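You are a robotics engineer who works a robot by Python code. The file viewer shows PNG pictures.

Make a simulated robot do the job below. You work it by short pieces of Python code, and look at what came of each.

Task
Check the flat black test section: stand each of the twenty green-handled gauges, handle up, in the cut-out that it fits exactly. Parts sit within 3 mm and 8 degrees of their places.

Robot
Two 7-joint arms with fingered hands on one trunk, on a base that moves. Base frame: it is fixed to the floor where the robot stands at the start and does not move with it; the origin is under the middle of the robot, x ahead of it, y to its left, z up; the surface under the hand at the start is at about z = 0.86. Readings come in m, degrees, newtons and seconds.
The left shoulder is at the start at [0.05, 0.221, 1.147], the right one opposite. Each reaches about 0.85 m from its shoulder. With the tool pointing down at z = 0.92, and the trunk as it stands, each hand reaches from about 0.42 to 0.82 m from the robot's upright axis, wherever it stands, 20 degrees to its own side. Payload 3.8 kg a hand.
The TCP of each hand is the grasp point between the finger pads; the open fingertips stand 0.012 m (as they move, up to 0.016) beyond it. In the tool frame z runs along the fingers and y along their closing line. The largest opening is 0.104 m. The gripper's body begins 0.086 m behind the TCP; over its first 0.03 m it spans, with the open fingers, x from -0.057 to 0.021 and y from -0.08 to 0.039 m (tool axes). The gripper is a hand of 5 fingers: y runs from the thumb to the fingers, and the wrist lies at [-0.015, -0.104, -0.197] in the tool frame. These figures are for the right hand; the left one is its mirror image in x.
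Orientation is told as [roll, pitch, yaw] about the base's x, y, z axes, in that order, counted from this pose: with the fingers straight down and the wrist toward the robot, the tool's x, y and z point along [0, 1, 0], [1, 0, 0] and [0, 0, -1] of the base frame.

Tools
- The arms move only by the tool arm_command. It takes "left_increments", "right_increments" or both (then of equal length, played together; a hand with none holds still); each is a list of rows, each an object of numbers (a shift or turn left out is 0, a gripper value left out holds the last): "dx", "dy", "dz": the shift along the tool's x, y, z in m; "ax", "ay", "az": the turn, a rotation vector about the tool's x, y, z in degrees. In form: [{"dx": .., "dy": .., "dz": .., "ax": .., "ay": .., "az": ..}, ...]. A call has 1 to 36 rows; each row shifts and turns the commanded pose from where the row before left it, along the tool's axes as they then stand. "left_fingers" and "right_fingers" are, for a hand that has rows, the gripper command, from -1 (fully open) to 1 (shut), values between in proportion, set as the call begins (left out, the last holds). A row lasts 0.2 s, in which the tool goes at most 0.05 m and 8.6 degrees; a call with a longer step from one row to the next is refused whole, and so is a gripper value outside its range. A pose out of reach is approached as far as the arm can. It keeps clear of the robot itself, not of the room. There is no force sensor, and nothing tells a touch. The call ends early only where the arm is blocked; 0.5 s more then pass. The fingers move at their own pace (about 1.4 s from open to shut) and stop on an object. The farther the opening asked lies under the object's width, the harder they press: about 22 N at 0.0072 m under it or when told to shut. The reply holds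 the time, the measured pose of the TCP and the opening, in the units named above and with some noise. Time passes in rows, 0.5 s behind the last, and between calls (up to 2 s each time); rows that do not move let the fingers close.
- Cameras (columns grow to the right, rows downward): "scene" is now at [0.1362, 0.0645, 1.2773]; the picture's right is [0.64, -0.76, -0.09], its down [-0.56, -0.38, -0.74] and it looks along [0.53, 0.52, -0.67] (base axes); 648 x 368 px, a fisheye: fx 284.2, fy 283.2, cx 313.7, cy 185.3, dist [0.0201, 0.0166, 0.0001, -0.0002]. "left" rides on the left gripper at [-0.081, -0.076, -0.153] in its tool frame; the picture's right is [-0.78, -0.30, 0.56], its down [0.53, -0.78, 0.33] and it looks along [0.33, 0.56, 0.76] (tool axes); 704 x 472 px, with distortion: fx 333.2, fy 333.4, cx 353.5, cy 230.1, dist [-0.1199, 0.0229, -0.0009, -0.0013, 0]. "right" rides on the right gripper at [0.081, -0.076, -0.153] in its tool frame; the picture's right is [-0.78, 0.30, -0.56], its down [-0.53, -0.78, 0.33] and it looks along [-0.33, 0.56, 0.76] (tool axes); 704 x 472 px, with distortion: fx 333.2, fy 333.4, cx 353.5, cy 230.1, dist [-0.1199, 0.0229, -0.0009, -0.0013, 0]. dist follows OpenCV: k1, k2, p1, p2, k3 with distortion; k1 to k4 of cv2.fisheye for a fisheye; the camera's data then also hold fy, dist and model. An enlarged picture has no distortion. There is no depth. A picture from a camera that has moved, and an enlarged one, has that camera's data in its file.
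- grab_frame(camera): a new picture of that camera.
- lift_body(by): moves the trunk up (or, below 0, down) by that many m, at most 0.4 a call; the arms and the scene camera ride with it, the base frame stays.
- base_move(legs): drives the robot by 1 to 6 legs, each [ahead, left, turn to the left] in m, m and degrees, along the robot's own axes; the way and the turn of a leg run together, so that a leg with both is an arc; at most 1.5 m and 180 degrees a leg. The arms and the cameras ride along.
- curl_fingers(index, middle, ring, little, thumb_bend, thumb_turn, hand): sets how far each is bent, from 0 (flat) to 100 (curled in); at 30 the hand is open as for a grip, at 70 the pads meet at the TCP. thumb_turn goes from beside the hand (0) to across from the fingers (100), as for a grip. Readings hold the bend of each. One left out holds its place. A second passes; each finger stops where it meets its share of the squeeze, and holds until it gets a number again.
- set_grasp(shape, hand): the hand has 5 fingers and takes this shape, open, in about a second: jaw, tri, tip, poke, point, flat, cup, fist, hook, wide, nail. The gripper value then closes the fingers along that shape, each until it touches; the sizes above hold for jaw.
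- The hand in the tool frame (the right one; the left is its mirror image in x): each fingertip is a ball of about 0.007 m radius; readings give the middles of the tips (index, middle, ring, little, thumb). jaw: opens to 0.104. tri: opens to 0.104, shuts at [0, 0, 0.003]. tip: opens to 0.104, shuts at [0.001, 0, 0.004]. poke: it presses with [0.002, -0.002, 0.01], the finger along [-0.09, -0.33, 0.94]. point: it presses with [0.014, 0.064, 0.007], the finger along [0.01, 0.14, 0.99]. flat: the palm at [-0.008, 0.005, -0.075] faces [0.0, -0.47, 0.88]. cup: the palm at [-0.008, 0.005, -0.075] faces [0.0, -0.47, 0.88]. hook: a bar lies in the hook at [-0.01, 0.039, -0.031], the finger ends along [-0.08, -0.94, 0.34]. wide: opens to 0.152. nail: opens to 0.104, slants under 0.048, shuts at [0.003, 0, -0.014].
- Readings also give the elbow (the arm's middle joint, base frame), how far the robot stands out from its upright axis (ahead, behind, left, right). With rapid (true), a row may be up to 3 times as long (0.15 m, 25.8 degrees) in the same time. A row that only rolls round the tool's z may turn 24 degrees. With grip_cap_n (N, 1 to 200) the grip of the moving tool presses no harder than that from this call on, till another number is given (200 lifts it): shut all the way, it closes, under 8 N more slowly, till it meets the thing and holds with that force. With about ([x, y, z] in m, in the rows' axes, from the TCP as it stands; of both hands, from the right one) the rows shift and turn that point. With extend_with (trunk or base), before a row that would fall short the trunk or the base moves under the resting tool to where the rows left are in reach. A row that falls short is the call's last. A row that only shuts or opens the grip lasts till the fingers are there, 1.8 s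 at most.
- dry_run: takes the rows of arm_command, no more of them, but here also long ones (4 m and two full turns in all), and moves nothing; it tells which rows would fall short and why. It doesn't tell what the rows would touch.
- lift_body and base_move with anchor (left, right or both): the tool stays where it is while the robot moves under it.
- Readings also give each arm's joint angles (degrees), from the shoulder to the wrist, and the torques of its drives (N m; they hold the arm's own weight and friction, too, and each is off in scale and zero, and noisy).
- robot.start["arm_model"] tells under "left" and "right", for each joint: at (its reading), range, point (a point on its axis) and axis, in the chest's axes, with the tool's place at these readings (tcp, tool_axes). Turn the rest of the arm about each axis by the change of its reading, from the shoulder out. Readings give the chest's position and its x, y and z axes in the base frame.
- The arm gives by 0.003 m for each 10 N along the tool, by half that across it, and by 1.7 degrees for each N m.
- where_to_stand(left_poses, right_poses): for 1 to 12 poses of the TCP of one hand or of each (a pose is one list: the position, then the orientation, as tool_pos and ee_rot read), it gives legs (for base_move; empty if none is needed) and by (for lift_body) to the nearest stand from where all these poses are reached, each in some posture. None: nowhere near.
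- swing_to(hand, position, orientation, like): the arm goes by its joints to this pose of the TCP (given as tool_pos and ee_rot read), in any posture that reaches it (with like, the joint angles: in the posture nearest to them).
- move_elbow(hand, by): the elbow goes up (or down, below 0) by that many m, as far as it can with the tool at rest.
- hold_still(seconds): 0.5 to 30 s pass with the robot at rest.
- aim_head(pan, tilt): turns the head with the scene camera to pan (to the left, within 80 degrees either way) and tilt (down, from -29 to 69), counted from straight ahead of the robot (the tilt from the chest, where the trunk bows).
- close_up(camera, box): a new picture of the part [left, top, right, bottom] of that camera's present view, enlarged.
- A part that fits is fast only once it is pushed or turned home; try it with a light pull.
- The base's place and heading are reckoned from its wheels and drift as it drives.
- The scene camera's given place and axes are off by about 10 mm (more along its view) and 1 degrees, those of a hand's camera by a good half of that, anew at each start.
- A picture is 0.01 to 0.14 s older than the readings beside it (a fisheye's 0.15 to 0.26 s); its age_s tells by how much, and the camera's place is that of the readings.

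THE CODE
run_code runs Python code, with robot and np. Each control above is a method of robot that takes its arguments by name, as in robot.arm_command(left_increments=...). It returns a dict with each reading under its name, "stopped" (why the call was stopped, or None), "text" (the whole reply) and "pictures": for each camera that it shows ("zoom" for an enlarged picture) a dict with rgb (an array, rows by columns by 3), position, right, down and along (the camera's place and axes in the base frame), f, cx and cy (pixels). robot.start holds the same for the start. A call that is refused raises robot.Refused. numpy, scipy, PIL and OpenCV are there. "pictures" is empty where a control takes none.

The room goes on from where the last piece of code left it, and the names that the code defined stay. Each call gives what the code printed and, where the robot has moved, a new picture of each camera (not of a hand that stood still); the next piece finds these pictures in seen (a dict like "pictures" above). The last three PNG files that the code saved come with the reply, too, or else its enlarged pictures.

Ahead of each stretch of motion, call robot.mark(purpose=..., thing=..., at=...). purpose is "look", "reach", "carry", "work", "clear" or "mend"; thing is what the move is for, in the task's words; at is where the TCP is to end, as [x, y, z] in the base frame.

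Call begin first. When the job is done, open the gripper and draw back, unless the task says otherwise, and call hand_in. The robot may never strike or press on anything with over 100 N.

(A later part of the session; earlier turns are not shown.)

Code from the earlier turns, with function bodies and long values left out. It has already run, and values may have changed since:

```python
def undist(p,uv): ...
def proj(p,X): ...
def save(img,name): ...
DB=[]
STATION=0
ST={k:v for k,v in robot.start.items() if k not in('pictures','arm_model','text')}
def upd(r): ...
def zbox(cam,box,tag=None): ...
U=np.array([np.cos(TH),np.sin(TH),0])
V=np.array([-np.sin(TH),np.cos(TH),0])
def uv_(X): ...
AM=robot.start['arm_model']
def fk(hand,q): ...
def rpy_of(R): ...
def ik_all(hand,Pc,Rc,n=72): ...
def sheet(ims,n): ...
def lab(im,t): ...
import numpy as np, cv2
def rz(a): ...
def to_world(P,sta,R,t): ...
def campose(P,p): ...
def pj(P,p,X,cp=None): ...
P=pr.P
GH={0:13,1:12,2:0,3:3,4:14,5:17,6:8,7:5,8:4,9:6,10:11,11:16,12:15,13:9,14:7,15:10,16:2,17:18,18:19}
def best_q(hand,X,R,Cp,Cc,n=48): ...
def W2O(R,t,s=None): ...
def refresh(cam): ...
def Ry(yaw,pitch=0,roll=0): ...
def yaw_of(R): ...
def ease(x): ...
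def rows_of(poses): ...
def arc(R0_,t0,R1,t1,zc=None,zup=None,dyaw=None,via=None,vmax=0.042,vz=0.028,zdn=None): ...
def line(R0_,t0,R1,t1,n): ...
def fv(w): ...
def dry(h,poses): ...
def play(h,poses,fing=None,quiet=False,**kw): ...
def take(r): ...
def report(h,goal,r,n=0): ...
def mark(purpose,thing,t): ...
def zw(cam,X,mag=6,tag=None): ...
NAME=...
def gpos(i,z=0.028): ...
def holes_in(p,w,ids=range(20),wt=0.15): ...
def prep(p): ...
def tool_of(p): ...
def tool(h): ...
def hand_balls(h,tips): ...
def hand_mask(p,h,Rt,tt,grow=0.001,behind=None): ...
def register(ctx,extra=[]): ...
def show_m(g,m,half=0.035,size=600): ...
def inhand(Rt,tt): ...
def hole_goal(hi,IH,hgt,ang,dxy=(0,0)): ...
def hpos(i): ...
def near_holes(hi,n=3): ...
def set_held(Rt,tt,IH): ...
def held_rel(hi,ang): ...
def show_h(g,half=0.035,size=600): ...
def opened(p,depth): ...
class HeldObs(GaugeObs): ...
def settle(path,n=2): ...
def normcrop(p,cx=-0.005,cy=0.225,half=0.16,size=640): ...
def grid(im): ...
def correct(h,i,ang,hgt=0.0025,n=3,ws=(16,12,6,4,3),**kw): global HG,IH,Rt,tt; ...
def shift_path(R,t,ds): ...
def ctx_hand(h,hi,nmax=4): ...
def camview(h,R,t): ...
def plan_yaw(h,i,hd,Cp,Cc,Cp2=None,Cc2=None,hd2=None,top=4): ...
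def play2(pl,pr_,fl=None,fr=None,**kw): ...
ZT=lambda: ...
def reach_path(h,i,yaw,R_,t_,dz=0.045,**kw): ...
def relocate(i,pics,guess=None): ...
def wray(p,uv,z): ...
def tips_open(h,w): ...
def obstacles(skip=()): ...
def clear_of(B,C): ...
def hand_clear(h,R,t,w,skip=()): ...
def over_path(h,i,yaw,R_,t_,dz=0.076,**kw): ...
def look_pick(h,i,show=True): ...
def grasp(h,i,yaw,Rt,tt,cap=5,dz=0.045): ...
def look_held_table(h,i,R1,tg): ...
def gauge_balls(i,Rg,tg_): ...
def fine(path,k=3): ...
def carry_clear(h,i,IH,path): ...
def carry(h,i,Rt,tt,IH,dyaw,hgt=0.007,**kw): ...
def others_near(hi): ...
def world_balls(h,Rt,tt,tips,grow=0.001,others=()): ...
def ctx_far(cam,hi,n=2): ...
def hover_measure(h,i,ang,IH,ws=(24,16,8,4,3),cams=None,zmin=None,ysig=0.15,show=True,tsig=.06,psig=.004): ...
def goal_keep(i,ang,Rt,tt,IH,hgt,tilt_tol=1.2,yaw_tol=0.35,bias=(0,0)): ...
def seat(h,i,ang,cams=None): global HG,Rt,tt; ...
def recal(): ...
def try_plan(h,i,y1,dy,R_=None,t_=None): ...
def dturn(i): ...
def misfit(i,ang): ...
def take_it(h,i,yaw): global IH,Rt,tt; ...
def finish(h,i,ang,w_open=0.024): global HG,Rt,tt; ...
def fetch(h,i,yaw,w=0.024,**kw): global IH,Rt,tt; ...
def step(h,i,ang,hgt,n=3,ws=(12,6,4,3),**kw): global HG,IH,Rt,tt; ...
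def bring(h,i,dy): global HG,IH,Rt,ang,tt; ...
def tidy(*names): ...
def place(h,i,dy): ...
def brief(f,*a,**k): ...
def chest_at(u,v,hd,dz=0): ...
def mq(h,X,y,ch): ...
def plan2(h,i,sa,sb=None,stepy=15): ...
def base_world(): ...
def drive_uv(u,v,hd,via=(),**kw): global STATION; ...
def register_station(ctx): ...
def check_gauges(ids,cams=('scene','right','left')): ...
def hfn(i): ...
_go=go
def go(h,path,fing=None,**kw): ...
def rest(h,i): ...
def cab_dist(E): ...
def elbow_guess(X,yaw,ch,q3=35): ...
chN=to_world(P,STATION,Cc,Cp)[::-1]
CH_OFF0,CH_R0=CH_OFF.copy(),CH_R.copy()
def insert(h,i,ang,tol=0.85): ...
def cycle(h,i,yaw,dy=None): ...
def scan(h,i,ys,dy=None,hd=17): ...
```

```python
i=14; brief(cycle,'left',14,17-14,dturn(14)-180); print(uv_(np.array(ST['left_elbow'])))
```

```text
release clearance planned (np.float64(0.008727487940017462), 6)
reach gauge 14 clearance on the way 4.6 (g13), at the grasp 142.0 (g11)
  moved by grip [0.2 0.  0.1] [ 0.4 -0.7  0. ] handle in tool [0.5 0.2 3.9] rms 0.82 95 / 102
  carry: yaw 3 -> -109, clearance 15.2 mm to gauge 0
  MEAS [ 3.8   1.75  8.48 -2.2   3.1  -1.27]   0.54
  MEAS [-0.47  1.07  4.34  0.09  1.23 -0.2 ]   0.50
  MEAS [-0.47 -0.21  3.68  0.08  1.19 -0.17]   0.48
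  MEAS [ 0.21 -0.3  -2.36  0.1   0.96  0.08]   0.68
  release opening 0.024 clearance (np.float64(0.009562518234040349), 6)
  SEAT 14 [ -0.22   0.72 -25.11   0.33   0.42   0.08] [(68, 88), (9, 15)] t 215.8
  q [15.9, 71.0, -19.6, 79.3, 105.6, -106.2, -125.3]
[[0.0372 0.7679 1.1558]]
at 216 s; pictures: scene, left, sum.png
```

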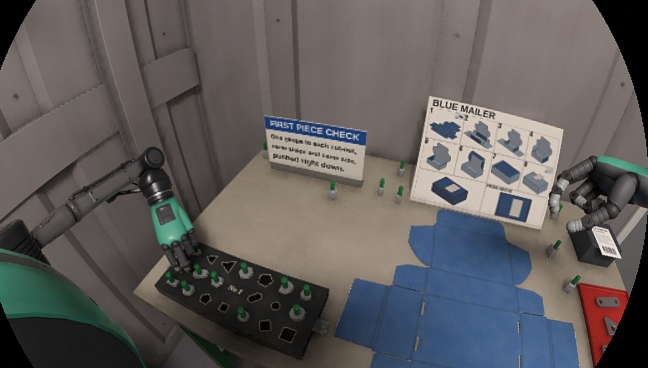

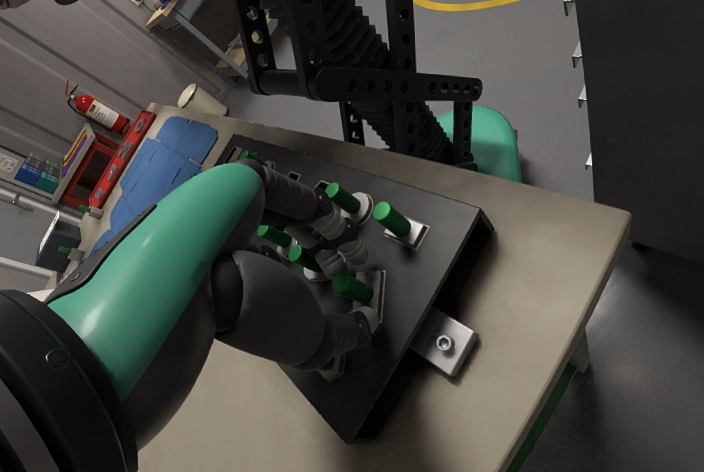

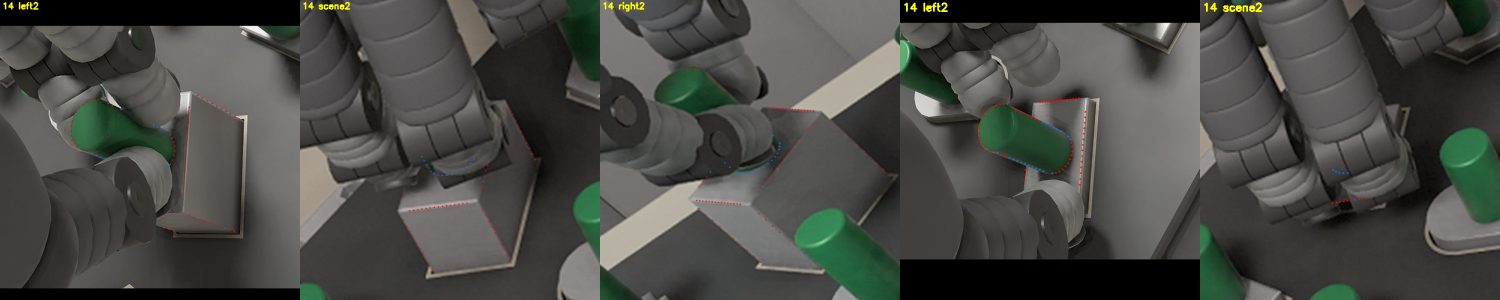

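```python
def fullpic(cam,t): return prep([p for p in DB if p['cam']==cam and p['tag']=='full' and abs(p['st']['t']-t)<0.05][0])
def wr(p,uv):
    R,t=campose(P,p); d=R@np.r_[undist(p,[uv])[0],1]; return t,d/np.linalg.norm(d)
def tri(obs):
    A=np.zeros((3,3)); b=np.zeros(3); L=[wr(p,uv) for p,uv in obs]
    for t,d in L: M=np.eye(3)-np.outer(d,d); A+=M; b+=M@t
    X=np.linalg.solve(A,b); return X,[round(float(np.linalg.norm(np.cross(X-t,d))*1000),1) for t,d in L]
a,b,c,d=fullpic('scene',215.8),fullpic('scene',31.2),fullpic('scene',0.0),fullpic('right',31.2)
SIGN={};CARD={}
for k,o in dict(tl=[(a,(265,116)),(b,(290,50)),(d,(289,4))],tr=[(a,(367,131)),(b,(405,60)),(c,(269,71)),(d,(408,18))],bl=[(a,(272,160)),(b,(295,103)),(d,(309,76))],br=[(a,(363,180)),(b,(397,118)),(c,(273,126)),(d,(411,104))]).items():
    X,e=tri(o); SIGN[k]=X; print('sign',k,uv_(X)[0].round(3),e)
for k,o in dict(tl=[(a,(429,96)),(b,(462,29)),(c,(332,28))],tr=[(a,(564,129)),(b,(597,67)),(c,(501,46))],bl=[(a,(410,198)),(b,(446,136)),(c,(321,141)),(d,(476,142))],br=[(a,(545,229)),(b,(580,168)),(c,(487,173))]).items():
    X,e=tri(o); CARD[k]=X; print('card',k,uv_(X)[0].round(3),e)
def wz(p,uv,z): t,d=wr(p,uv); return t+d*(z-t[2])/d[2]
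print('table far edge',uv_(wz(d,(420,68),0.86)),uv_(wz(d,(485,82),0.86)),'left edge',uv_(wz(b,(150,242),0.86)),uv_(wz(b,(280,100),0.86)))
e=fullpic('scene',3.5); print('box top',[uv_(wz(e,q,0.915))[0].round(3) for q in((295,55),(339,49),(359,73),(311,82))],'bottom',uv_(wz(e,(312,102),0.86)),uv_(wz(e,(296,81),0.86)),uv_(wz(e,(356,93),0.86)))
z1=zbox('scene',[355,120,435,200]); z2=zbox('right',[340,70,480,170]); z3=zbox('scene',[235,110,305,180])
save(np.hstack([cv2.resize(z1['rgb'],(474,474)),z2['rgb'],cv2.resize(z3['rgb'],(474,474))]),'b.png')
```

```text
sign tl [0.717 0.741 1.05 ] [2.1, 2.6, 2.0]
sign tr [0.737 0.443 1.045] [6.0, 4.3, 7.2, 5.5]
sign bl [0.725 0.743 0.884] [5.3, 4.8, 1.7]
sign br [0.724 0.442 0.889] [3.6, 5.6, 2.1, 2.9]
card tl [0.859 0.304 1.127] [2.2, 4.0, 1.9]
card tr [ 0.878 -0.115  1.125] [3.2, 4.3, 1.8]
card bl [0.724 0.3   0.862] [5.3, 2.5, 2.8, 2.7]
card br [ 0.731 -0.128  0.865] [8.1, 5.0, 7.6]
table far edge [[0.9138 0.5518 0.86  ]] [[0.9264 0.3862 0.86  ]] left edge [[0.1726 0.8123 0.86  ]] [[0.7652 0.8176 0.86  ]]
box top [array([ 0.785, -0.247,  0.915]), array([ 0.78 , -0.367,  0.915]), array([ 0.65 , -0.356,  0.915]), array([ 0.648, -0.237,  0.915])] bottom [[ 0.647  -0.2393  0.86  ]] [[ 0.7468 -0.2349  0.86  ]] [[ 0.6464 -0.3537  0.86  ]]
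at 216 s; pictures: b.png
```

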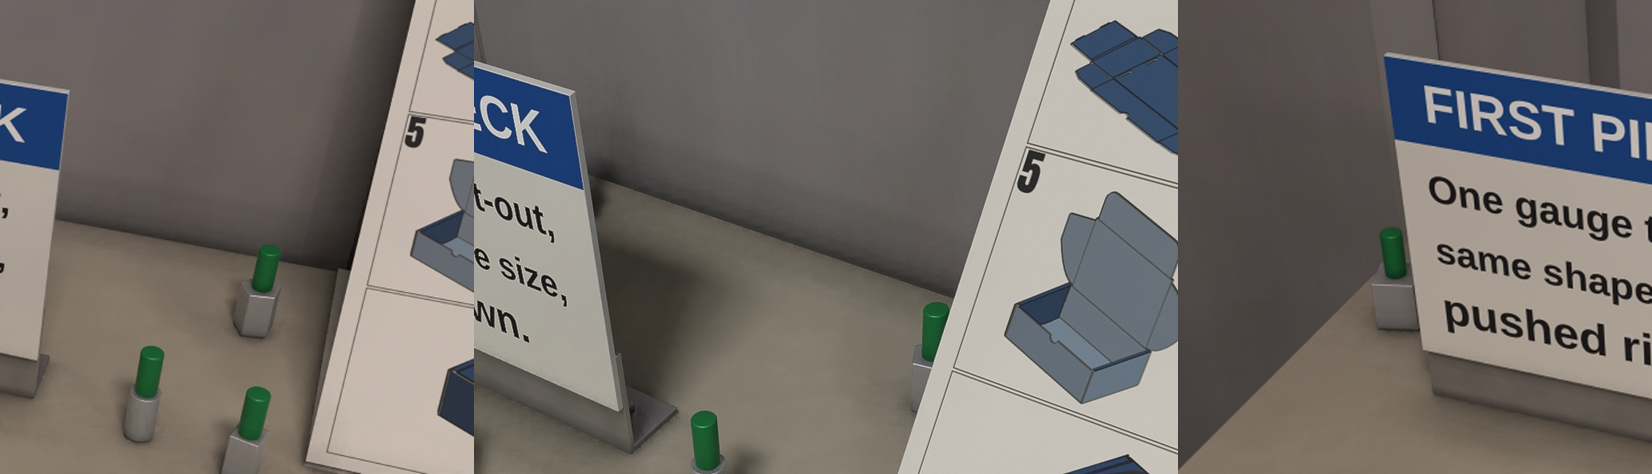

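```python
def chain(c,step=0.008):
    B=[]
    for (a,ra),(b,rb) in zip(c[:-1],c[1:]):
        a=np.array(a,float); b=np.array(b,float); n=max(1,int(np.linalg.norm(b-a)/step)); B+=[np.r_[a+(b-a)*k/n,ra+(rb-ra)*k/n] for k in range(n+1)]
    return np.array(B)
def body_balls(h,w):
    s=1 if h=='right' else -1; T=tips_open(h,w); L=[]
    for f in(0,1):
        t=T[f]; L.append(chain([(t,.0075),(t+[0,.005,-.013],.009),([t[0],t[1]*.6+.019,-.030],.0105),([t[0]*1.15,.030,-.072],.012)],.004))
    t=T[4]; L.append(chain([(t,.0085),(t+[0,-.009,-.016],.0105),([0,t[1]*.5-.028,-.043],.013),([0,-.038,-.068],.017),([-.003*s,-.038,-.092],.019)],.004))
    for f in(2,3):
        t=T[f]; L.append(chain([(t,.008),(t+[0,.012,.016],.009),(t+[0,.034,.012],.010),([t[0]*1.15,.026,-.085],.012)],.004))
    for x in(.004,-.018,-.038): L.append(chain([([x*s,.022,-.085],.018),([x*s*.8,-.01,-.108],.023),([(-.015+(x+.017)*.4)*s,-.04,-.125],.03)]))
    L.append(chain([([-.015*s,-.048,-.125],.036),([-.015*s,-.075,-.158],.036),([-.015*s,-.104,-.197],.036)]))
    L.append(chain([([-.04*s,-.104,-.197],.036),([.01*s,-.104,-.197],.036)]))
    L.append(chain([([.087*s,-.086,-.166],.022),([.05*s,-.088,-.172],.010),([.01*s,-.075,-.158],.012)]))
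    return np.vstack(L)
def arm_balls(h,q,ch):
    Cp,Cc=ch; _,_,J=fk(h,q); W=[Cc@j[0]+Cp for j in J]
    return np.vstack([chain([(W[1],.06),(W[2],.05),(W[3],.05)],.015),chain([(W[3],.058),(W[4],.042),(W[5],.032)],.012)])
def quad(c,th):
    o=c['bl']; a=c['br']-c['bl']; b=c['tl']-c['bl']; return o,a,b,th
SG=(0.724*U+0.442*V+[0,0,0.86],0.301*V,np.array([0,0,0.19]),0.004)
CD=(0.726*U-0.127*V+[0,0,0.86],0.430*V,0.142*U+[0,0,0.267],0.004)
def dquad(X,Q):
    o,a,b,th=Q; d=X-o; s=np.clip(d@a/(a@a),0,1); t=np.clip(d@b/(b@b),0,1); return np.linalg.norm(d-np.outer(s,a)-np.outer(t,b),axis=1)-th
def dbox(X,lo,hi):
    Y=uv_(X); return np.linalg.norm(np.maximum(np.maximum(np.array(lo)-Y,Y-np.array(hi)),0),axis=1)
def env_clear(B):
    X=B[:,:3]; D={'sign':np.minimum(dquad(X,SG),dbox(X,(.724,.442,.86),(.775,.743,.866))),'card':np.minimum(dquad(X,CD),dbox(X,(.74,-.127,.86),(.90,.303,.868))),'box':dbox(X,(.645,-.365,.86),(.785,-.235,.92)),'wall':WALL_U-uv_(X)[:,0],
       'cab':np.minimum(dbox(X,(-1,.67,0),(-.107,1.2,.975)),dbox(X,(-.11,.74,.87),(-.04,1.1,.905))),'table':dbox(X,(.172,-.48,.82),(.925,.82,.86)),'tray':dbox(X,(.2,-.45,.86),(.56,-.2,.88))}
    return {k:round(float((v-B[:,3]).min()*1000),1) for k,v in D.items()}
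WALL_U=0.96
def tool_balls(h,R,t,w): B=body_balls(h,w); return np.c_[B[:,:3]@R.T+t,B[:,3]]
def overlay(p,B):
    im=p['rgb'].copy(); R,t=campose(P,p); m=np.zeros(im.shape[:2],np.uint8); an=np.linspace(0,2*np.pi,20,endpoint=False)
    for b in B:
        v=b[:3]-t; v/=np.linalg.norm(v); a=np.cross(v,[.1,.2,1.]); a/=np.linalg.norm(a); c=np.cross(v,a)
        if (b[:3]-t)@R[:,2]>2*b[3]:
            q=pj(P,p,b[:3]+b[3]*(np.outer(np.cos(an),a)+np.outer(np.sin(an),c)))
            if np.abs(q).max()<2e4: cv2.fillConvexPoly(m,q.round().astype(np.int32),1)
    c,_=cv2.findContours(m,cv2.RETR_LIST,cv2.CHAIN_APPROX_NONE); im=(255*(im/255.)**0.7).astype(np.uint8); cv2.drawContours(im,c,-1,(255,255,0),1); return im
def chest_now(): return to_world(P,STATION,np.array(ST['chest axes']).T,np.array(ST['chest position']))[::-1]
Rt,tt=tool('left'); B=np.vstack([tool_balls('left',Rt,tt,0.024),arm_balls('left',ST['left_joint angles'],chest_now())])
Rr,tr=tool('right'); Br=tool_balls('right',Rr,tr,0.028)
p1=zw('right',tt+Rt@[0,-0.06,-0.11],3.2); p2=zw('scene',tt+Rt@[0,-0.06,-0.11],2.2); p3=zw('scene',tr+Rr@[0,0,-0.04],2)
save(np.hstack([cv2.resize(overlay(p1,B),None,fx=648/474,fy=648/474),overlay(p2,B)]),'b.png')
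for y in(-10,0,5,15): print(y,env_clear(tool_balls('left',Ry(17+y),gpos(8,0.045),0.024)))
```

```text
-10 {'sign': 17.3, 'card': 193.4, 'box': 676.9, 'wall': 257.3, 'cab': 619.7, 'table': 35.2, 'tray': 647.6}
0 {'sign': 21.6, 'card': 197.6, 'box': 659.5, 'wall': 261.6, 'cab': 616.7, 'table': 35.2, 'tray': 632.1}
5 {'sign': 20.8, 'card': 199.5, 'box': 651.7, 'wall': 260.8, 'cab': 616.6, 'table': 35.2, 'tray': 625.4}
15 {'sign': 19.9, 'card': 203.1, 'box': 638.5, 'wall': 259.9, 'cab': 619.3, 'table': 35.2, 'tray': 614.6}
at 216 s; pictures: b.png
```

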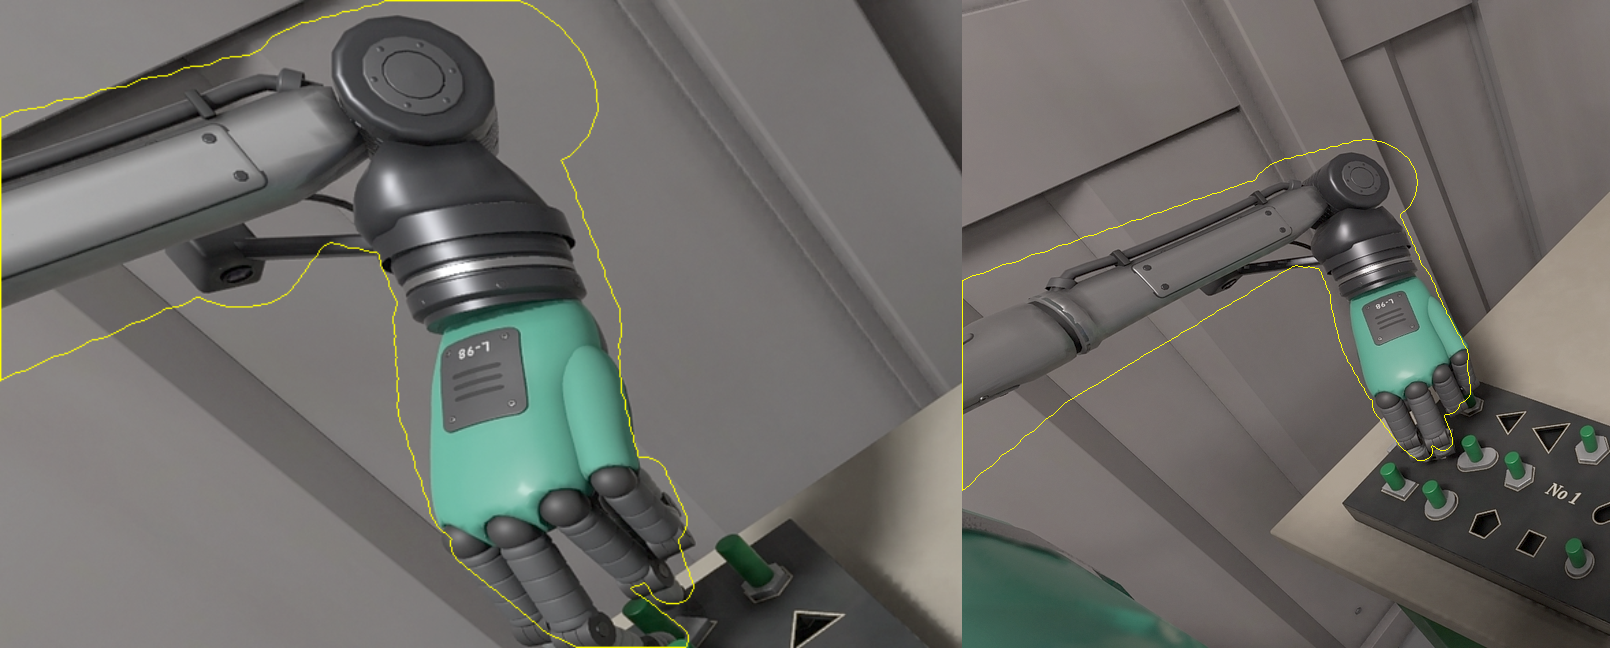

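```python
def path_env(h,path,w=0.024):
    m={}
    for R,t in fine(path,2):
        for k,v in env_clear(tool_balls(h,R,t,w)).items(): m[k]=min(m.get(k,1e9),v)
    return m
def go(h,path,fing=None,margin=6,**kw):
    m=path_env(h,path); k=min(m,key=m.get)
    if m[k]<25: print('  reach note: nearest fixture',k,m[k])
    assert m[k]>margin,m
    return _go(h,path,fing,**kw)
i=8; brief(cycle,'left',8,17+4,dturn(8)-72); print(uv_(np.array(ST['left_elbow'])))
```

```text
release clearance planned (np.float64(0.006669852274360318), 7)
reach gauge 8 clearance on the way 5.3 (g14), at the grasp 107.6 (g10)
  reach note: nearest fixture sign 20.9
  reach note: nearest fixture sign 20.9
  moved by grip [ 0.3 -0.2  0.5] [ 3.4 -0.  -0. ] handle in tool [-0.3  0.2  3.5] rms 0.80 97 / 111
  carry: yaw 21 -> -49, clearance 16.4 mm to gauge 7
  reach note: nearest fixture sign 21.1
  MEAS [2.49 0.47 6.43 4.61 0.47 0.2 ]   0.51
  MEAS [ 0.67 -0.36  4.26 -0.27  0.55  0.22]   0.54
  MEAS [ 0.14  0.02 -1.08 -1.93 -0.17  0.88]   0.59
  release opening 0.024 clearance (np.float64(0.004856148705812328), 3)
  SEAT 8 [ -0.44   0.2  -24.03  -0.51   0.11   0.11] [(69, 89), (89, 90)] t 235.6
  q [3.2, 80.4, -21.0, 116.1, 101.4, -49.2, -53.5]
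[[0.015  0.7757 1.1932]]
at 236 s; pictures: scene, left, sum.png
```

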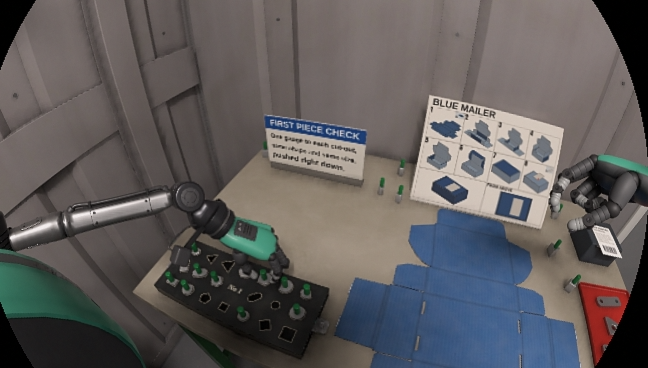

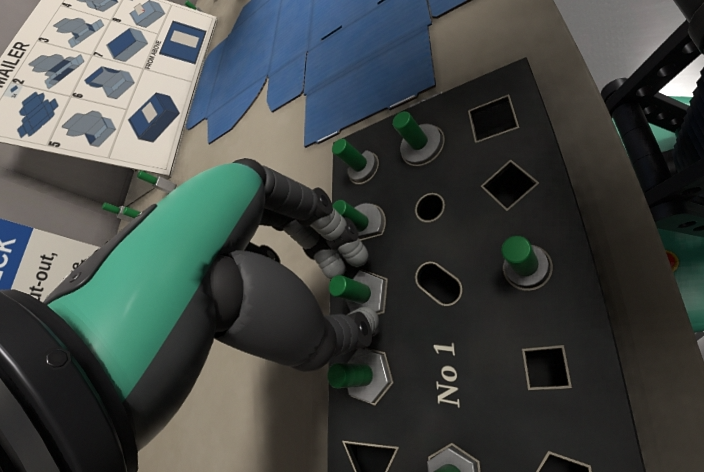

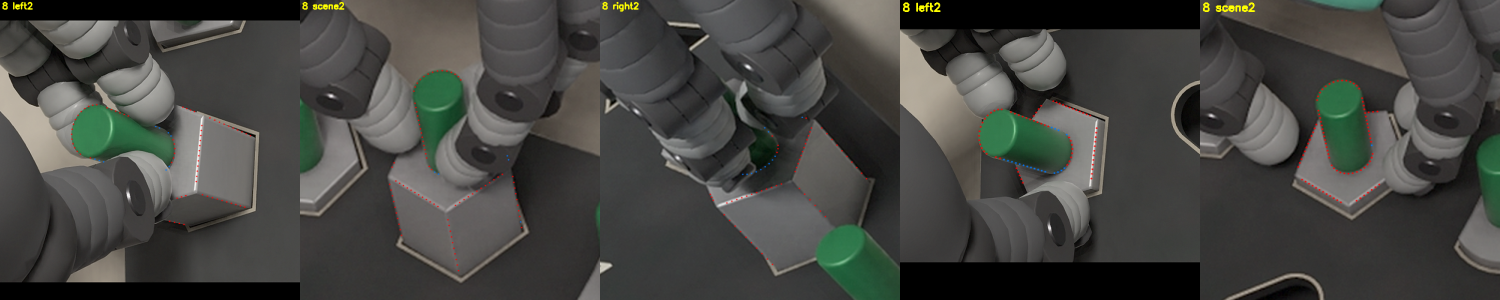

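```python
ims=[]
for t in(160.9,177.8,215.8,63.1,81.3,40.7):
    p=fullpic('left',t); im=(255*(p['rgb']/255.)**0.55).astype(np.uint8)[:330,240:].copy(); im=cv2.resize(im,None,fx=1.35,fy=1.35,interpolation=cv2.INTER_CUBIC)
    for x in range(250,704,50): cv2.putText(im,str(x),(int((x-240)*1.35)-10,440),0,0.4,(255,255,0)); im[::6,int((x-240)*1.35)]=[255,255,0]
    for y in range(50,330,50): cv2.putText(im,str(y),(0,int(y*1.35)),0,0.4,(255,255,0)); im[int(y*1.35),::6]=[255,255,0]
    ims.append(lab(im,t))
save(sheet(ims,3),'b.png')
```

```text
at 236 s; pictures: b.png
```

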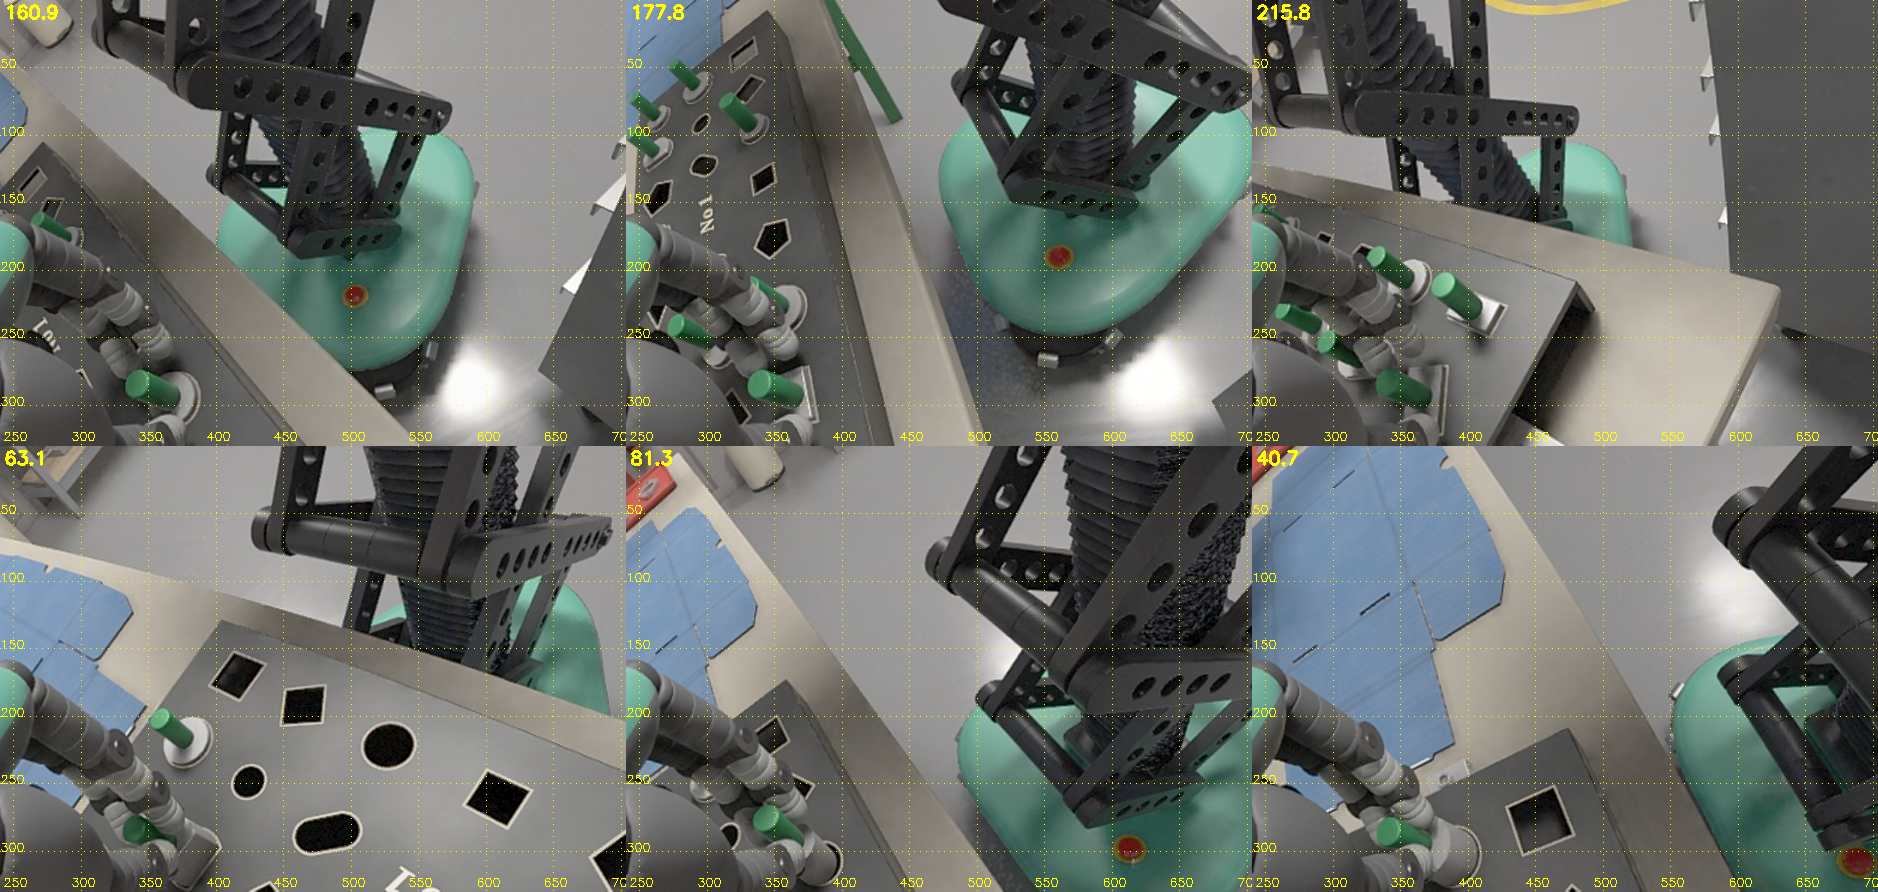

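```python
F=lambda t:fullpic('left',t)
for nm,o,b in(('low upper L',[(63.1,(587,90)),(81.3,(572,170))],(-0.12,0.33)),('low upper R',[(63.1,(436,60)),(81.3,(471,82)),(40.7,(590,55))],(-0.12,0.33)),('low lower L',[(81.3,(583,268)),(40.7,(670,285))],(-0.12,0.33)),('low lower R',[(81.3,(507,185)),(40.7,(592,172))],(-0.12,0.33)),
  ('high upper L',[(160.9,(388,62)),(215.8,(325,84))],(-0.04,0.27)),('high upper R',[(160.9,(313,25)),(215.8,(258,78))],(-0.04,0.27)),('high lower L',[(160.9,(464,180)),(177.8,(533,140))],(-0.04,0.27)),('high rear L',[(160.9,(566,86)),(215.8,(476,89)),(177.8,(693,71))],(-0.04,0.27)),('stop button',[(160.9,(502,219)),(177.8,(560,190))],(-0.04,0.27))):
    X,e=tri([(F(t),uv) for t,uv in o]); print(nm,(uv_(X)[0]-[b[0],b[1],0]).round(3),e)
p=F(160.9); print('base outline',[(uv_(wz(p,q,0.2))[0]-[-0.04,0.27,0]).round(2)[:2] for q in((402,180),(440,250),(500,273),(560,240),(590,140),(560,98))],'wheels',[(uv_(wz(p,q,0.08))[0]-[-0.04,0.27,0]).round(2)[:2] for q in((527,292),(560,260))])
p=fullpic('scene',31.2); print('table leg',uv_(wz(p,(262,349),0)),uv_(wz(p,(190,270),0.8)))
p=F(177.8); print('right leg',uv_(wz(p,(440,88),0)))
```

```text
low upper L [0.162 0.133 0.771] [5.7, 5.7]
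low upper R [ 0.147 -0.103  0.75 ] [2.9, 5.5, 7.2]
low lower L [0.137 0.113 0.452] [2.5, 2.5]
low lower R [ 0.148 -0.1    0.483] [6.2, 6.2]
high upper L [0.118 0.149 0.821] [1.2, 1.2]
high upper R [0.136 0.001 0.856] [3.8, 3.8]
high lower L [0.11  0.127 0.489] [2.4, 2.4]
high rear L [-0.166  0.125  0.475] [2.4, 0.8, 1.7]
stop button [0.08  0.133 0.255] [0.5, 0.5]
base outline [array([ 0.19, -0.24]), array([0.25, 0.05]), array([0.18, 0.21]), array([0.02, 0.25]), array([-0.24,  0.12]), array([-0.31, -0.04])] wheels [array([0.15, 0.26]), array([0.03, 0.26])]
table leg [[0.208  0.7674 0.    ]] [[0.1776 0.7346 0.8   ]]
right leg [[ 0.2427 -0.373   0.    ]]
at 236 s; pictures: none, as the robot has not moved
```

```python
CH_OFF,CH_R=CH_OFF0.copy(),CH_R0.copy()
def pick_clear(h,i,yaw,w=0.024):
    m=1e9
    for dz in(0.045,0.08,0.12): 
        e=env_clear(tool_balls(h,Ry(yaw),gpos(i,dz),w)); e.pop('table'); k=min(e,key=e.get)
        if e[k]<m: m,kk=e[k],k
    c=hand_clear(h,Ry(yaw),gpos(i,0.045),w,(i,))
    return (m,kk) if m<c[0]*1000 else (round(c[0]*1000,1),c[1])
for j in(10,11,12,18): print(j,[(y,)+pick_clear('left',j,17+y) for y in range(-60,31,15)])
for j in(15,16,17): print(j,[(y,)+pick_clear('right',j,17+y) for y in range(-30,61,15)])
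def rel_clear(h,i,yaw): return round(hand_clear(h,Ry(yaw),hpos(GH[i])+[0,0,0.021],0.02,(i,))[0]*1000,1)
def table_(h,i,sa,sb=None,ys=None,ds=None):
    sb=sb or sa; ca,cb=chest_at(*sa),chest_at(*sb); out=[]
    for y in ys:
        a=mq(h,gpos(i,0.045),17+y,ca); pc=pick_clear(h,i,17+y)[0]
        if a<4 or pc<8: continue
        for d in ds:
            Hh=hpos(GH[i])+[0,0,0.021]; b=min(mq(h,Hh,17+y+d,cb),mq(h,Hh+[0,0,0.075],17+y+d,cb)); rc=rel_clear(h,i,17+y+d)
            if b<4 or rc<4.5: continue
            eg=elbow_guess(Hh,17+y+d,cb) if h=='left' else None
            out.append((y,round(y+d),round(a),round(b),round(pc),round(rc),eg and round(eg[1]*1000)))
    return out
for sa in((-0.04,0.27,17),(-0.02,0.25,17),(-0.02,0.22,10)):
    print(sa); print(' 10',table_('left',10,sa,ys=range(-45,16,15),ds=(-45,-60,-75,-90,-105)))
    print(' 11',table_('left',11,sa,ys=range(-50,16,10),ds=(dturn(11),dturn(11)-90)))
    print(' 17',table_('right',17,sa,ys=range(-30,61,15),ds=(dturn(17),dturn(17)+90)))
    print(' 16',table_('right',16,sa,ys=range(-30,61,10),ds=(dturn(16)%120,)))
```

```text
10 [(-60, -22.4, 'sign'), (-45, -12.9, 'sign'), (-30, -5.4, 'sign'), (-15, -1.9, 'sign'), (0, -3.1, 'sign'), (15, -8.0, 'sign'), (30, -8.3, 'sign')]
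11 [(-60, 18.7, 'card'), (-45, 18.6, 'card'), (-30, 20.8, 'card'), (-15, 18.6, 'card'), (0, 19.2, 'card'), (15, 21.6, 'card'), (30, np.float64(20.5), 10)]
12 [(-60, -1.6, 'card'), (-45, 3.0, 'card'), (-30, 8.2, 'card'), (-15, 11.5, 'card'), (0, 11.2, 'card'), (15, 6.1, 'card'), (30, -2.1, 'card')]
18 [(-60, 40.3, 'sign'), (-45, 41.4, 'sign'), (-30, 40.2, 'sign'), (-15, 33.3, 'sign'), (0, 16.0, 'sign'), (15, -1.0, 'sign'), (30, -5.6, 'sign')]
15 [(-30, 22.6, 'card'), (-15, 29.1, 'card'), (0, 31.7, 'card'), (15, 27.6, 'card'), (30, 20.8, 'box'), (45, 14.5, 'box'), (60, 10.8, 'box')]
16 [(-30, 60.1, 'box'), (-15, 62.3, 'box'), (0, 66.3, 'box'), (15, np.float64(64.6), 17), (30, np.float64(65.9), 17), (45, 67.9, 'card'), (60, 67.7, 'box')]
17 [(-30, 22.6, 'tray'), (-15, 25.1, 'tray'), (0, 28.5, 'tray'), (15, 30.5, 'tray'), (30, 26.8, 'tray'), (45, 23.8, 'tray'), (60, 21.7, 'tray')]
(-0.04, 0.27, 17)
 10 []
 11 [(-30, -106, 7, 17, 21, 7, 92), (-20, -96, 15, 14, 19, 8, 69), (-10, -86, 15, 12, 18, 9, 67), (0, -76, 13, 9, 19, 7, 72), (10, -66, 11, 6, 21, 7, 78)]
 17 [(-30, 31, 39, 14, 23, 16, None), (-15, 46, 34, 19, 25, 10, None), (0, 61, 12, 23, 28, 7, None), (15, 76, 21, 25, 30, 7, None), (30, 91, 27, 7, 27, 10, None), (45, 16, 47, 9, 24, 21, None), (45, 106, 47, 16, 24, 7, None), (60, 31, 37, 14, 22, 16, None), (60, 121, 37, 22, 22, 7, None)]
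 16 []
(-0.02, 0.25, 17)
 10 []
 11 [(-50, -126, 4, 7, 18, 9, 125), (-40, -116, 18, 11, 19, 7, 100), (-30, -106, 22, 9, 21, 7, 87), (-20, -96, 21, 14, 19, 8, 75), (-10, -86, 20, 12, 18, 9, 72), (0, -76, 17, 9, 19, 7, 81), (10, -66, 15, 6, 21, 7, 92)]
 17 [(-30, 31, 36, 9, 23, 16, None), (-15, 46, 39, 14, 25, 10, None), (0, 61, 21, 18, 28, 7, None), (15, 76, 15, 21, 30, 7, None), (30, 91, 28, 11, 27, 10, None), (45, 106, 41, 11, 24, 7, None), (60, 31, 46, 9, 22, 16, None), (60, 121, 46, 18, 22, 7, None)]
 16 []
(-0.02, 0.22, 10)
 10 []
 11 [(-50, -126, 28, 13, 18, 9, 121), (-40, -116, 36, 12, 19, 7, 100), (-30, -106, 37, 12, 21, 7, 83), (-20, -96, 36, 9, 19, 8, 75), (-10, -86, 34, 9, 18, 9, 81), (0, -76, 32, 12, 19, 7, 96), (10, -66, 30, 9, 21, 7, 110)]
 17 [(0, 61, 23, 6, 28, 7, None), (15, 76, 10, 8, 30, 7, None), (30, 91, 19, 4, 27, 10, None), (45, 106, 38, 6, 24, 7, None), (60, 121, 46, 4, 22, 7, None)]
 16 []
at 236 s; pictures: none, as the robot has not moved
```

```python
for j in(10,11,12): print(j,[(y,)+pick_clear('right',j,17+y) for y in range(-30,61,15)])
def mq(h,X,y,ch):
    Cp,Cc=ch; q,E=ik_all(h,Cc.T@(np.array(X)-Cp),Cc.T@Ry(y),36)
    if not len(q): return -1
    rg=np.array(AM[h]['range']); Eb=E@Cc.T+Cp; s=1 if h=='left' else -1
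    mg=np.minimum(q-rg[:,0],rg[:,1]-q); mg[:,3]=np.minimum(mg[:,3],(q[:,3]-20)); mg=mg.min(1)
    g=(Eb[:,2]>0.99)&((E[:,1]*s>0.17)|(E[:,0]>0.22))&(q[:,5]*s<0)&(q[:,4]*s>-30)&((q[:,6]<60) if h=='right' else True)
    return mg[g].max() if g.any() else -1
for sa in((-0.03,0.17,57),(-0.03,0.12,57),(-0.03,0.12,67)):
    print(sa)
    for j,ds in((10,(0,30,60,90)),(11,(dturn(11),dturn(11)+90)),(17,(dturn(17),dturn(17)+90)),(16,(dturn(16)%120,)),(15,(dturn(15),))):
        print(' ',j,[o[:6] for o in table_('right',j,sa,ys=range(-30,76,15),ds=ds)])
```

```text
10 [(-30, 18.5, 'sign'), (-15, 25.5, 'sign'), (0, 27.3, 'sign'), (15, 25.5, 'sign'), (30, 18.6, 'sign'), (45, 12.0, 'sign'), (60, 8.6, 'sign')]
11 [(-30, 20.5, 'card'), (-15, 18.5, 'card'), (0, 19.2, 'card'), (15, 21.6, 'card'), (30, 17.6, 'card'), (45, np.float64(16.6), 10), (60, np.float64(15.8), 10)]
12 [(-30, -20.8, 'card'), (-15, -20.4, 'card'), (0, -17.1, 'card'), (15, -22.4, 'card'), (30, -28.8, 'card'), (45, -34.6, 'card'), (60, -40.0, 'card')]
(-0.03, 0.17, 57)
  10 [(-30, -30, 14, 14, 18, 7), (-30, 0, 14, 23, 18, 9), (-30, 30, 14, 32, 18, 7), (-30, 60, 14, 27, 18, 12), (-15, -15, 29, 18, 26, 7), (-15, 15, 29, 29, 26, 7), (-15, 45, 29, 29, 26, 10), (-15, 75, 29, 27, 26, 6), (0, 0, 37, 23, 27, 9), (0, 30, 37, 32, 27, 7), (0, 60, 37, 27, 27, 12), (15, 15, 42, 29, 26, 7), (15, 45, 42, 29, 26, 10), (15, 75, 42, 27, 26, 6), (15, 105, 42, 5, 26, 5), (30, 30, 32, 32, 19, 7), (30, 60, 32, 27, 19, 12), (45, 45, 6, 29, 12, 10), (45, 75, 6, 27, 12, 6), (45, 105, 6, 5, 12, 5)]
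  11 [(-30, 74, 30, 35, 20, 5), (-15, -1, 39, 8, 18, 25), (0, 14, 39, 14, 19, 25), (15, 29, 44, 20, 22, 24), (30, 44, 34, 26, 18, 18), (45, 59, 10, 31, 17, 11)]
  17 [(-30, -59, 16, 6, 23, 10), (-30, 31, 16, 29, 23, 16), (-15, -44, 13, 9, 25, 17), (-15, 46, 13, 27, 25, 10), (0, -29, 8, 11, 28, 24), (0, 61, 8, 25, 28, 7), (75, 46, 15, 27, 20, 10)]
  16 [(-30, 29, 31, 20, 60, 9), (-15, 44, 28, 25, 62, 16), (0, 59, 26, 30, 66, 10)]
  15 [(-15, 18, 14, 25, 29, 5)]
(-0.03, 0.12, 57)
  10 [(0, 0, 20, 18, 27, 9), (0, 30, 20, 30, 27, 7), (0, 60, 20, 39, 27, 12), (15, 15, 27, 24, 26, 7), (15, 45, 27, 36, 26, 10), (15, 75, 27, 39, 26, 6), (30, 30, 29, 30, 19, 7), (30, 60, 29, 39, 19, 12)]
  11 [(-30, 74, 24, 26, 20, 5), (0, 14, 42, 5, 19, 25), (15, 29, 43, 11, 22, 24), (30, 44, 36, 17, 18, 18), (45, 59, 11, 22, 17, 11)]
  17 [(-30, 31, 11, 25, 23, 16), (-15, 46, 12, 31, 25, 10), (0, -29, 15, 5, 28, 24), (0, 61, 15, 36, 28, 7), (15, -14, 7, 10, 30, 26), (15, 76, 7, 36, 30, 7), (75, 46, 13, 31, 20, 10)]
  16 [(-30, 29, 33, 7, 60, 9), (-15, 44, 32, 14, 62, 16), (0, 59, 30, 18, 66, 10), (15, 74, 11, 21, 65, 5)]
  15 [(-15, 18, 26, 20, 29, 5)]
(-0.03, 0.12, 67)
  10 [(-30, -30, 18, 17, 18, 7), (-30, 0, 18, 24, 18, 9), (-30, 30, 18, 32, 18, 7), (-30, 60, 18, 30, 18, 12), (-15, -15, 32, 20, 26, 7), (-15, 15, 32, 28, 26, 7), (-15, 45, 32, 32, 26, 10), (-15, 75, 32, 29, 26, 6), (0, 0, 40, 24, 27, 9), (0, 30, 40, 32, 27, 7), (0, 60, 40, 30, 27, 12), (15, 15, 45, 28, 26, 7), (15, 45, 45, 32, 26, 10), (15, 75, 45, 29, 26, 6), (15, 105, 45, 8, 26, 5), (30, 30, 36, 32, 19, 7), (30, 60, 36, 30, 19, 12), (45, 45, 13, 32, 12, 10), (45, 75, 13, 29, 12, 6), (45, 105, 13, 8, 12, 5)]
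  11 [(-30, -16, 30, 5, 20, 21), (-30, 74, 30, 39, 20, 5), (-15, -1, 34, 12, 18, 25), (0, 14, 41, 17, 19, 25), (15, 29, 41, 24, 22, 24), (30, 44, 37, 30, 18, 18), (45, 59, 16, 35, 17, 11)]
  17 [(-30, -59, 10, 7, 23, 10), (-30, 31, 10, 30, 23, 16), (-15, -44, 12, 10, 25, 17), (-15, 46, 12, 31, 25, 10), (0, -29, 7, 14, 28, 24), (0, 61, 7, 28, 28, 7), (75, 46, 10, 31, 20, 10)]
  16 [(-30, 29, 20, 25, 60, 9), (-15, 44, 24, 30, 62, 16), (0, 59, 14, 35, 66, 10)]
  15 [(-15, 18, 24, 28, 29, 5)]
at 236 s; pictures: none, as the robot has not moved
```

```python
SA=(-0.03,0.15,57); chA=chest_at(*SA)
PL_R,PL_t=Ry(17-15),0.22*U+0.83*V+[0,0,1.10]
p=camview('left',PL_R,PL_t); print(uv_(p['position']),proj(p,[hpos(k) for k in(1,2,10,11,15,16,18,19)]).round().tolist(),mq('left',PL_t,2,chA),best_q('left',PL_t,PL_R,*chA)[0])
# the same pose relative to the robot, as it stands now and 0.1 m higher
bx,by,bh=base_world(); BA=SA[0]*U+SA[1]*V; T=rz(np.radians(bh-57)); bw=-0.0384*U+0.2693*V
goalR,goalt=T@PL_R,T@(PL_t-BA)+bw+[0,0,0.1]; print(uv_(goalt),rpy_of(goalR))
Rt,tt=tool('left'); path=arc(Rt,tt,goalR,goalt,zup=ZT()+0.085); print(path_env('left',path),min(hand_clear('left',R,t,0.024) for R,t in fine(path)))
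mark('clear',NAME[8],goalt); go('left',path)
mark('reach',NAME[10],gpos(10,0.045))
r=upd(robot.lift_body(by=-0.10)); print(r['stopped'],r['chest position'],uv_(np.array(r['left_elbow'])))
r=drive_uv(*SA); print(uv_(np.array(r['left_elbow'])),r['stands out'])
```

```text
[[0.1256 0.7714 1.253 ]] [[494.0, 172.0], [521.0, 143.0], [609.0, 101.0], [636.0, 70.0], [590.0, 184.0], [620.0, 151.0], [679.0, 85.0], [710.0, 51.0]] 23.84191421562329 [127.7683   3.8177 123.551   43.8419 -98.1406 -92.3784 -92.7355]
[[0.5903 0.6294 1.2   ]] [  0.       0.     -38.0072]
{'sign': 160.3, 'card': 389.3, 'box': 798.1, 'wall': 308.0, 'cab': 316.2, 'table': 37.5, 'tray': 701.7} (np.float64(0.004292433522797626), 8)
  left 17 rows t=239.5 stop=None err [-2.3  2.7 -0.9] w 0.0232 q [101.  27. -39.  14.  72. -96. -66.]
None [-0.1063, 0.2509, 1.1518] [[0.2705 0.6318 1.139 ]]
legs [[-0.0306, -0.1209, 40.01]] -> [-0.0279  0.1486] 56.9 None t 243.6
[[-0.0188  0.6245  1.1398]] [0.694, 0.366, 0.507, 0.569]
at 244 s; pictures: scene, right, left
```

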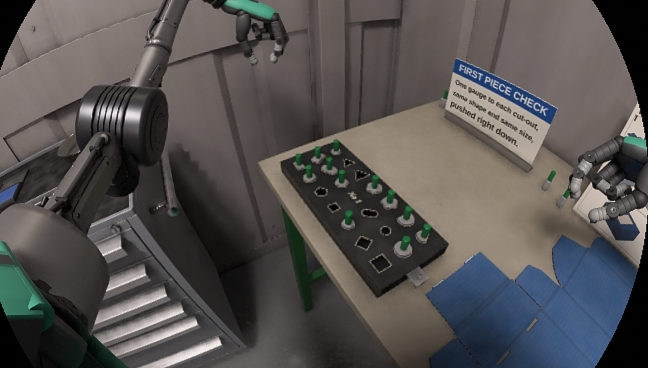

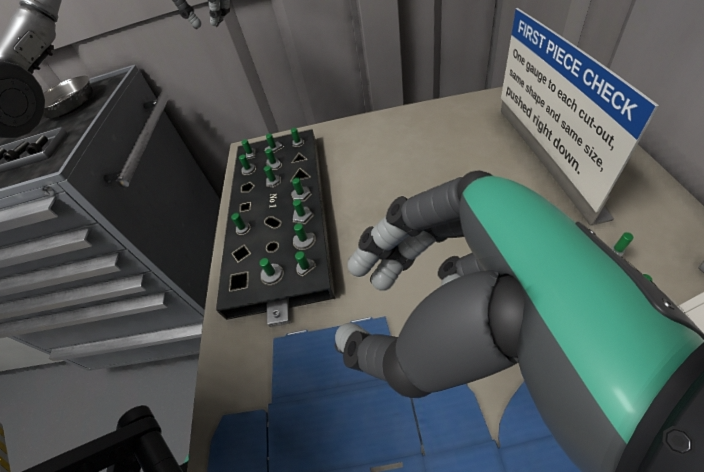

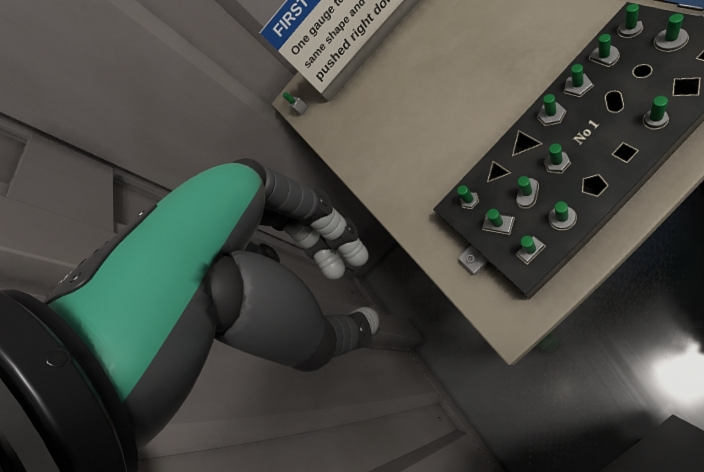

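```python
ctx=[zw('scene',hpos(k),6,('h',k)) for k in(15,11)]+[zw('left',hpos(k),4,('h',k)) for k in(2,16,11)]+[zw('right',hpos(k),5,('h',k)) for k in(18,2)]
register_station([p for p in ctx if p is not None]); check_gauges([10,11,12,18],('scene','left'))
def scan(h,i,ys,dy=None):
    dy=dturn(i) if dy is None else dy
    for y in ys:
        t=try_plan(h,i,17+y,dy).split('\n')[0]
        print(i,'pick',y,'place',round(y+dy),'OK' if t.startswith('every') else t[28:130],'clear',rel_clear(h,i,17+y+dy),pick_clear(h,i,17+y))
scan('right',10,(10,),40); scan('right',11,(20,)); scan('right',15,(-15,-5,5)); scan('right',16,(-15,),dturn(16)%120); scan('right',17,(-25,-15),dturn(17)+90)
zr=prep(zbox('right',[0,60,130,190])); zc_=prep([p for p in DB if p['cam']=='scene' and p['st']['t']==1.5 and p['tag'] is None][0])
def ortho_w(p,u0,u1,v0,v1,z,res):
    A,Bv=np.meshgrid(np.arange(u1,u0,-res),np.arange(v1,v0,-res),indexing='ij'); X=A.reshape(-1,1)*U+Bv.reshape(-1,1)*V+[0,0,z]; uv=pj(P,p,X).astype(np.float32)
    return (255*(cv2.remap(p['rgb'],uv[:,0].reshape(A.shape),uv[:,1].reshape(A.shape),cv2.INTER_CUBIC)/255.)**0.6).astype(np.uint8)
zs2=prep(zbox('scene',[0,120,160,280]))
save(np.hstack([ortho_w(p,-0.55,-0.05,0.62,1.2,0.965,0.0012) for p in(zc_,zr,zs2)]),'b.png')
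```

```text
station 3 [0.     0.0019 0.004 ] rms 0.19 {'scene': 984, 'left': 686, 'right': 724} [array([-0.4,  0.4, -0.1, -0.6, -0.4,  0.6]), array([-0.7, -1.3,  1.6,  0.3, -0.5, -0. ]), array([ 1.4,  0.2, -0.6,  0.5,  0.2,  0.3])]
10 [('scene', 1.1)]; 11 [('scene', 7.9)]; 12 []; 18 [('scene', 0.9), ('left', 0.5)]; 
10 pick 10 place 50 OK clear 11.7 (26.7, 'sign')
11 pick 20 place 34 OK clear 22.3 (19.6, 'card')
15 pick -15 place 18 OK clear 5.1 (29.1, 'card')
15 pick -5 place 28 OK clear 6.6 (30.8, 'card')
15 pick 5 place 38  row 2, 3, 4, 5, 6 (row 2: joint 7 at its end (1 is at the shoulder); short by 0.248 m and 28.0 degree clear 8.1 (32.2, 'card')
16 pick -15 place 44 OK clear 15.8 (62.3, 'box')
17 pick -25 place 36  row 5, 6 (row 5: joint 4 at its end (1 is at the shoulder); short by 0.628 m and 53.0 degrees; anothe clear 13.8 (23.3, 'tray')
17 pick -15 place 46  row 5, 6 (row 5: joint 4 at its end (1 is at the shoulder); short by 0.62 m and 53.0 degrees; another clear 10.5 (25.1, 'tray')
at 244 s; pictures: scene, b.png
```

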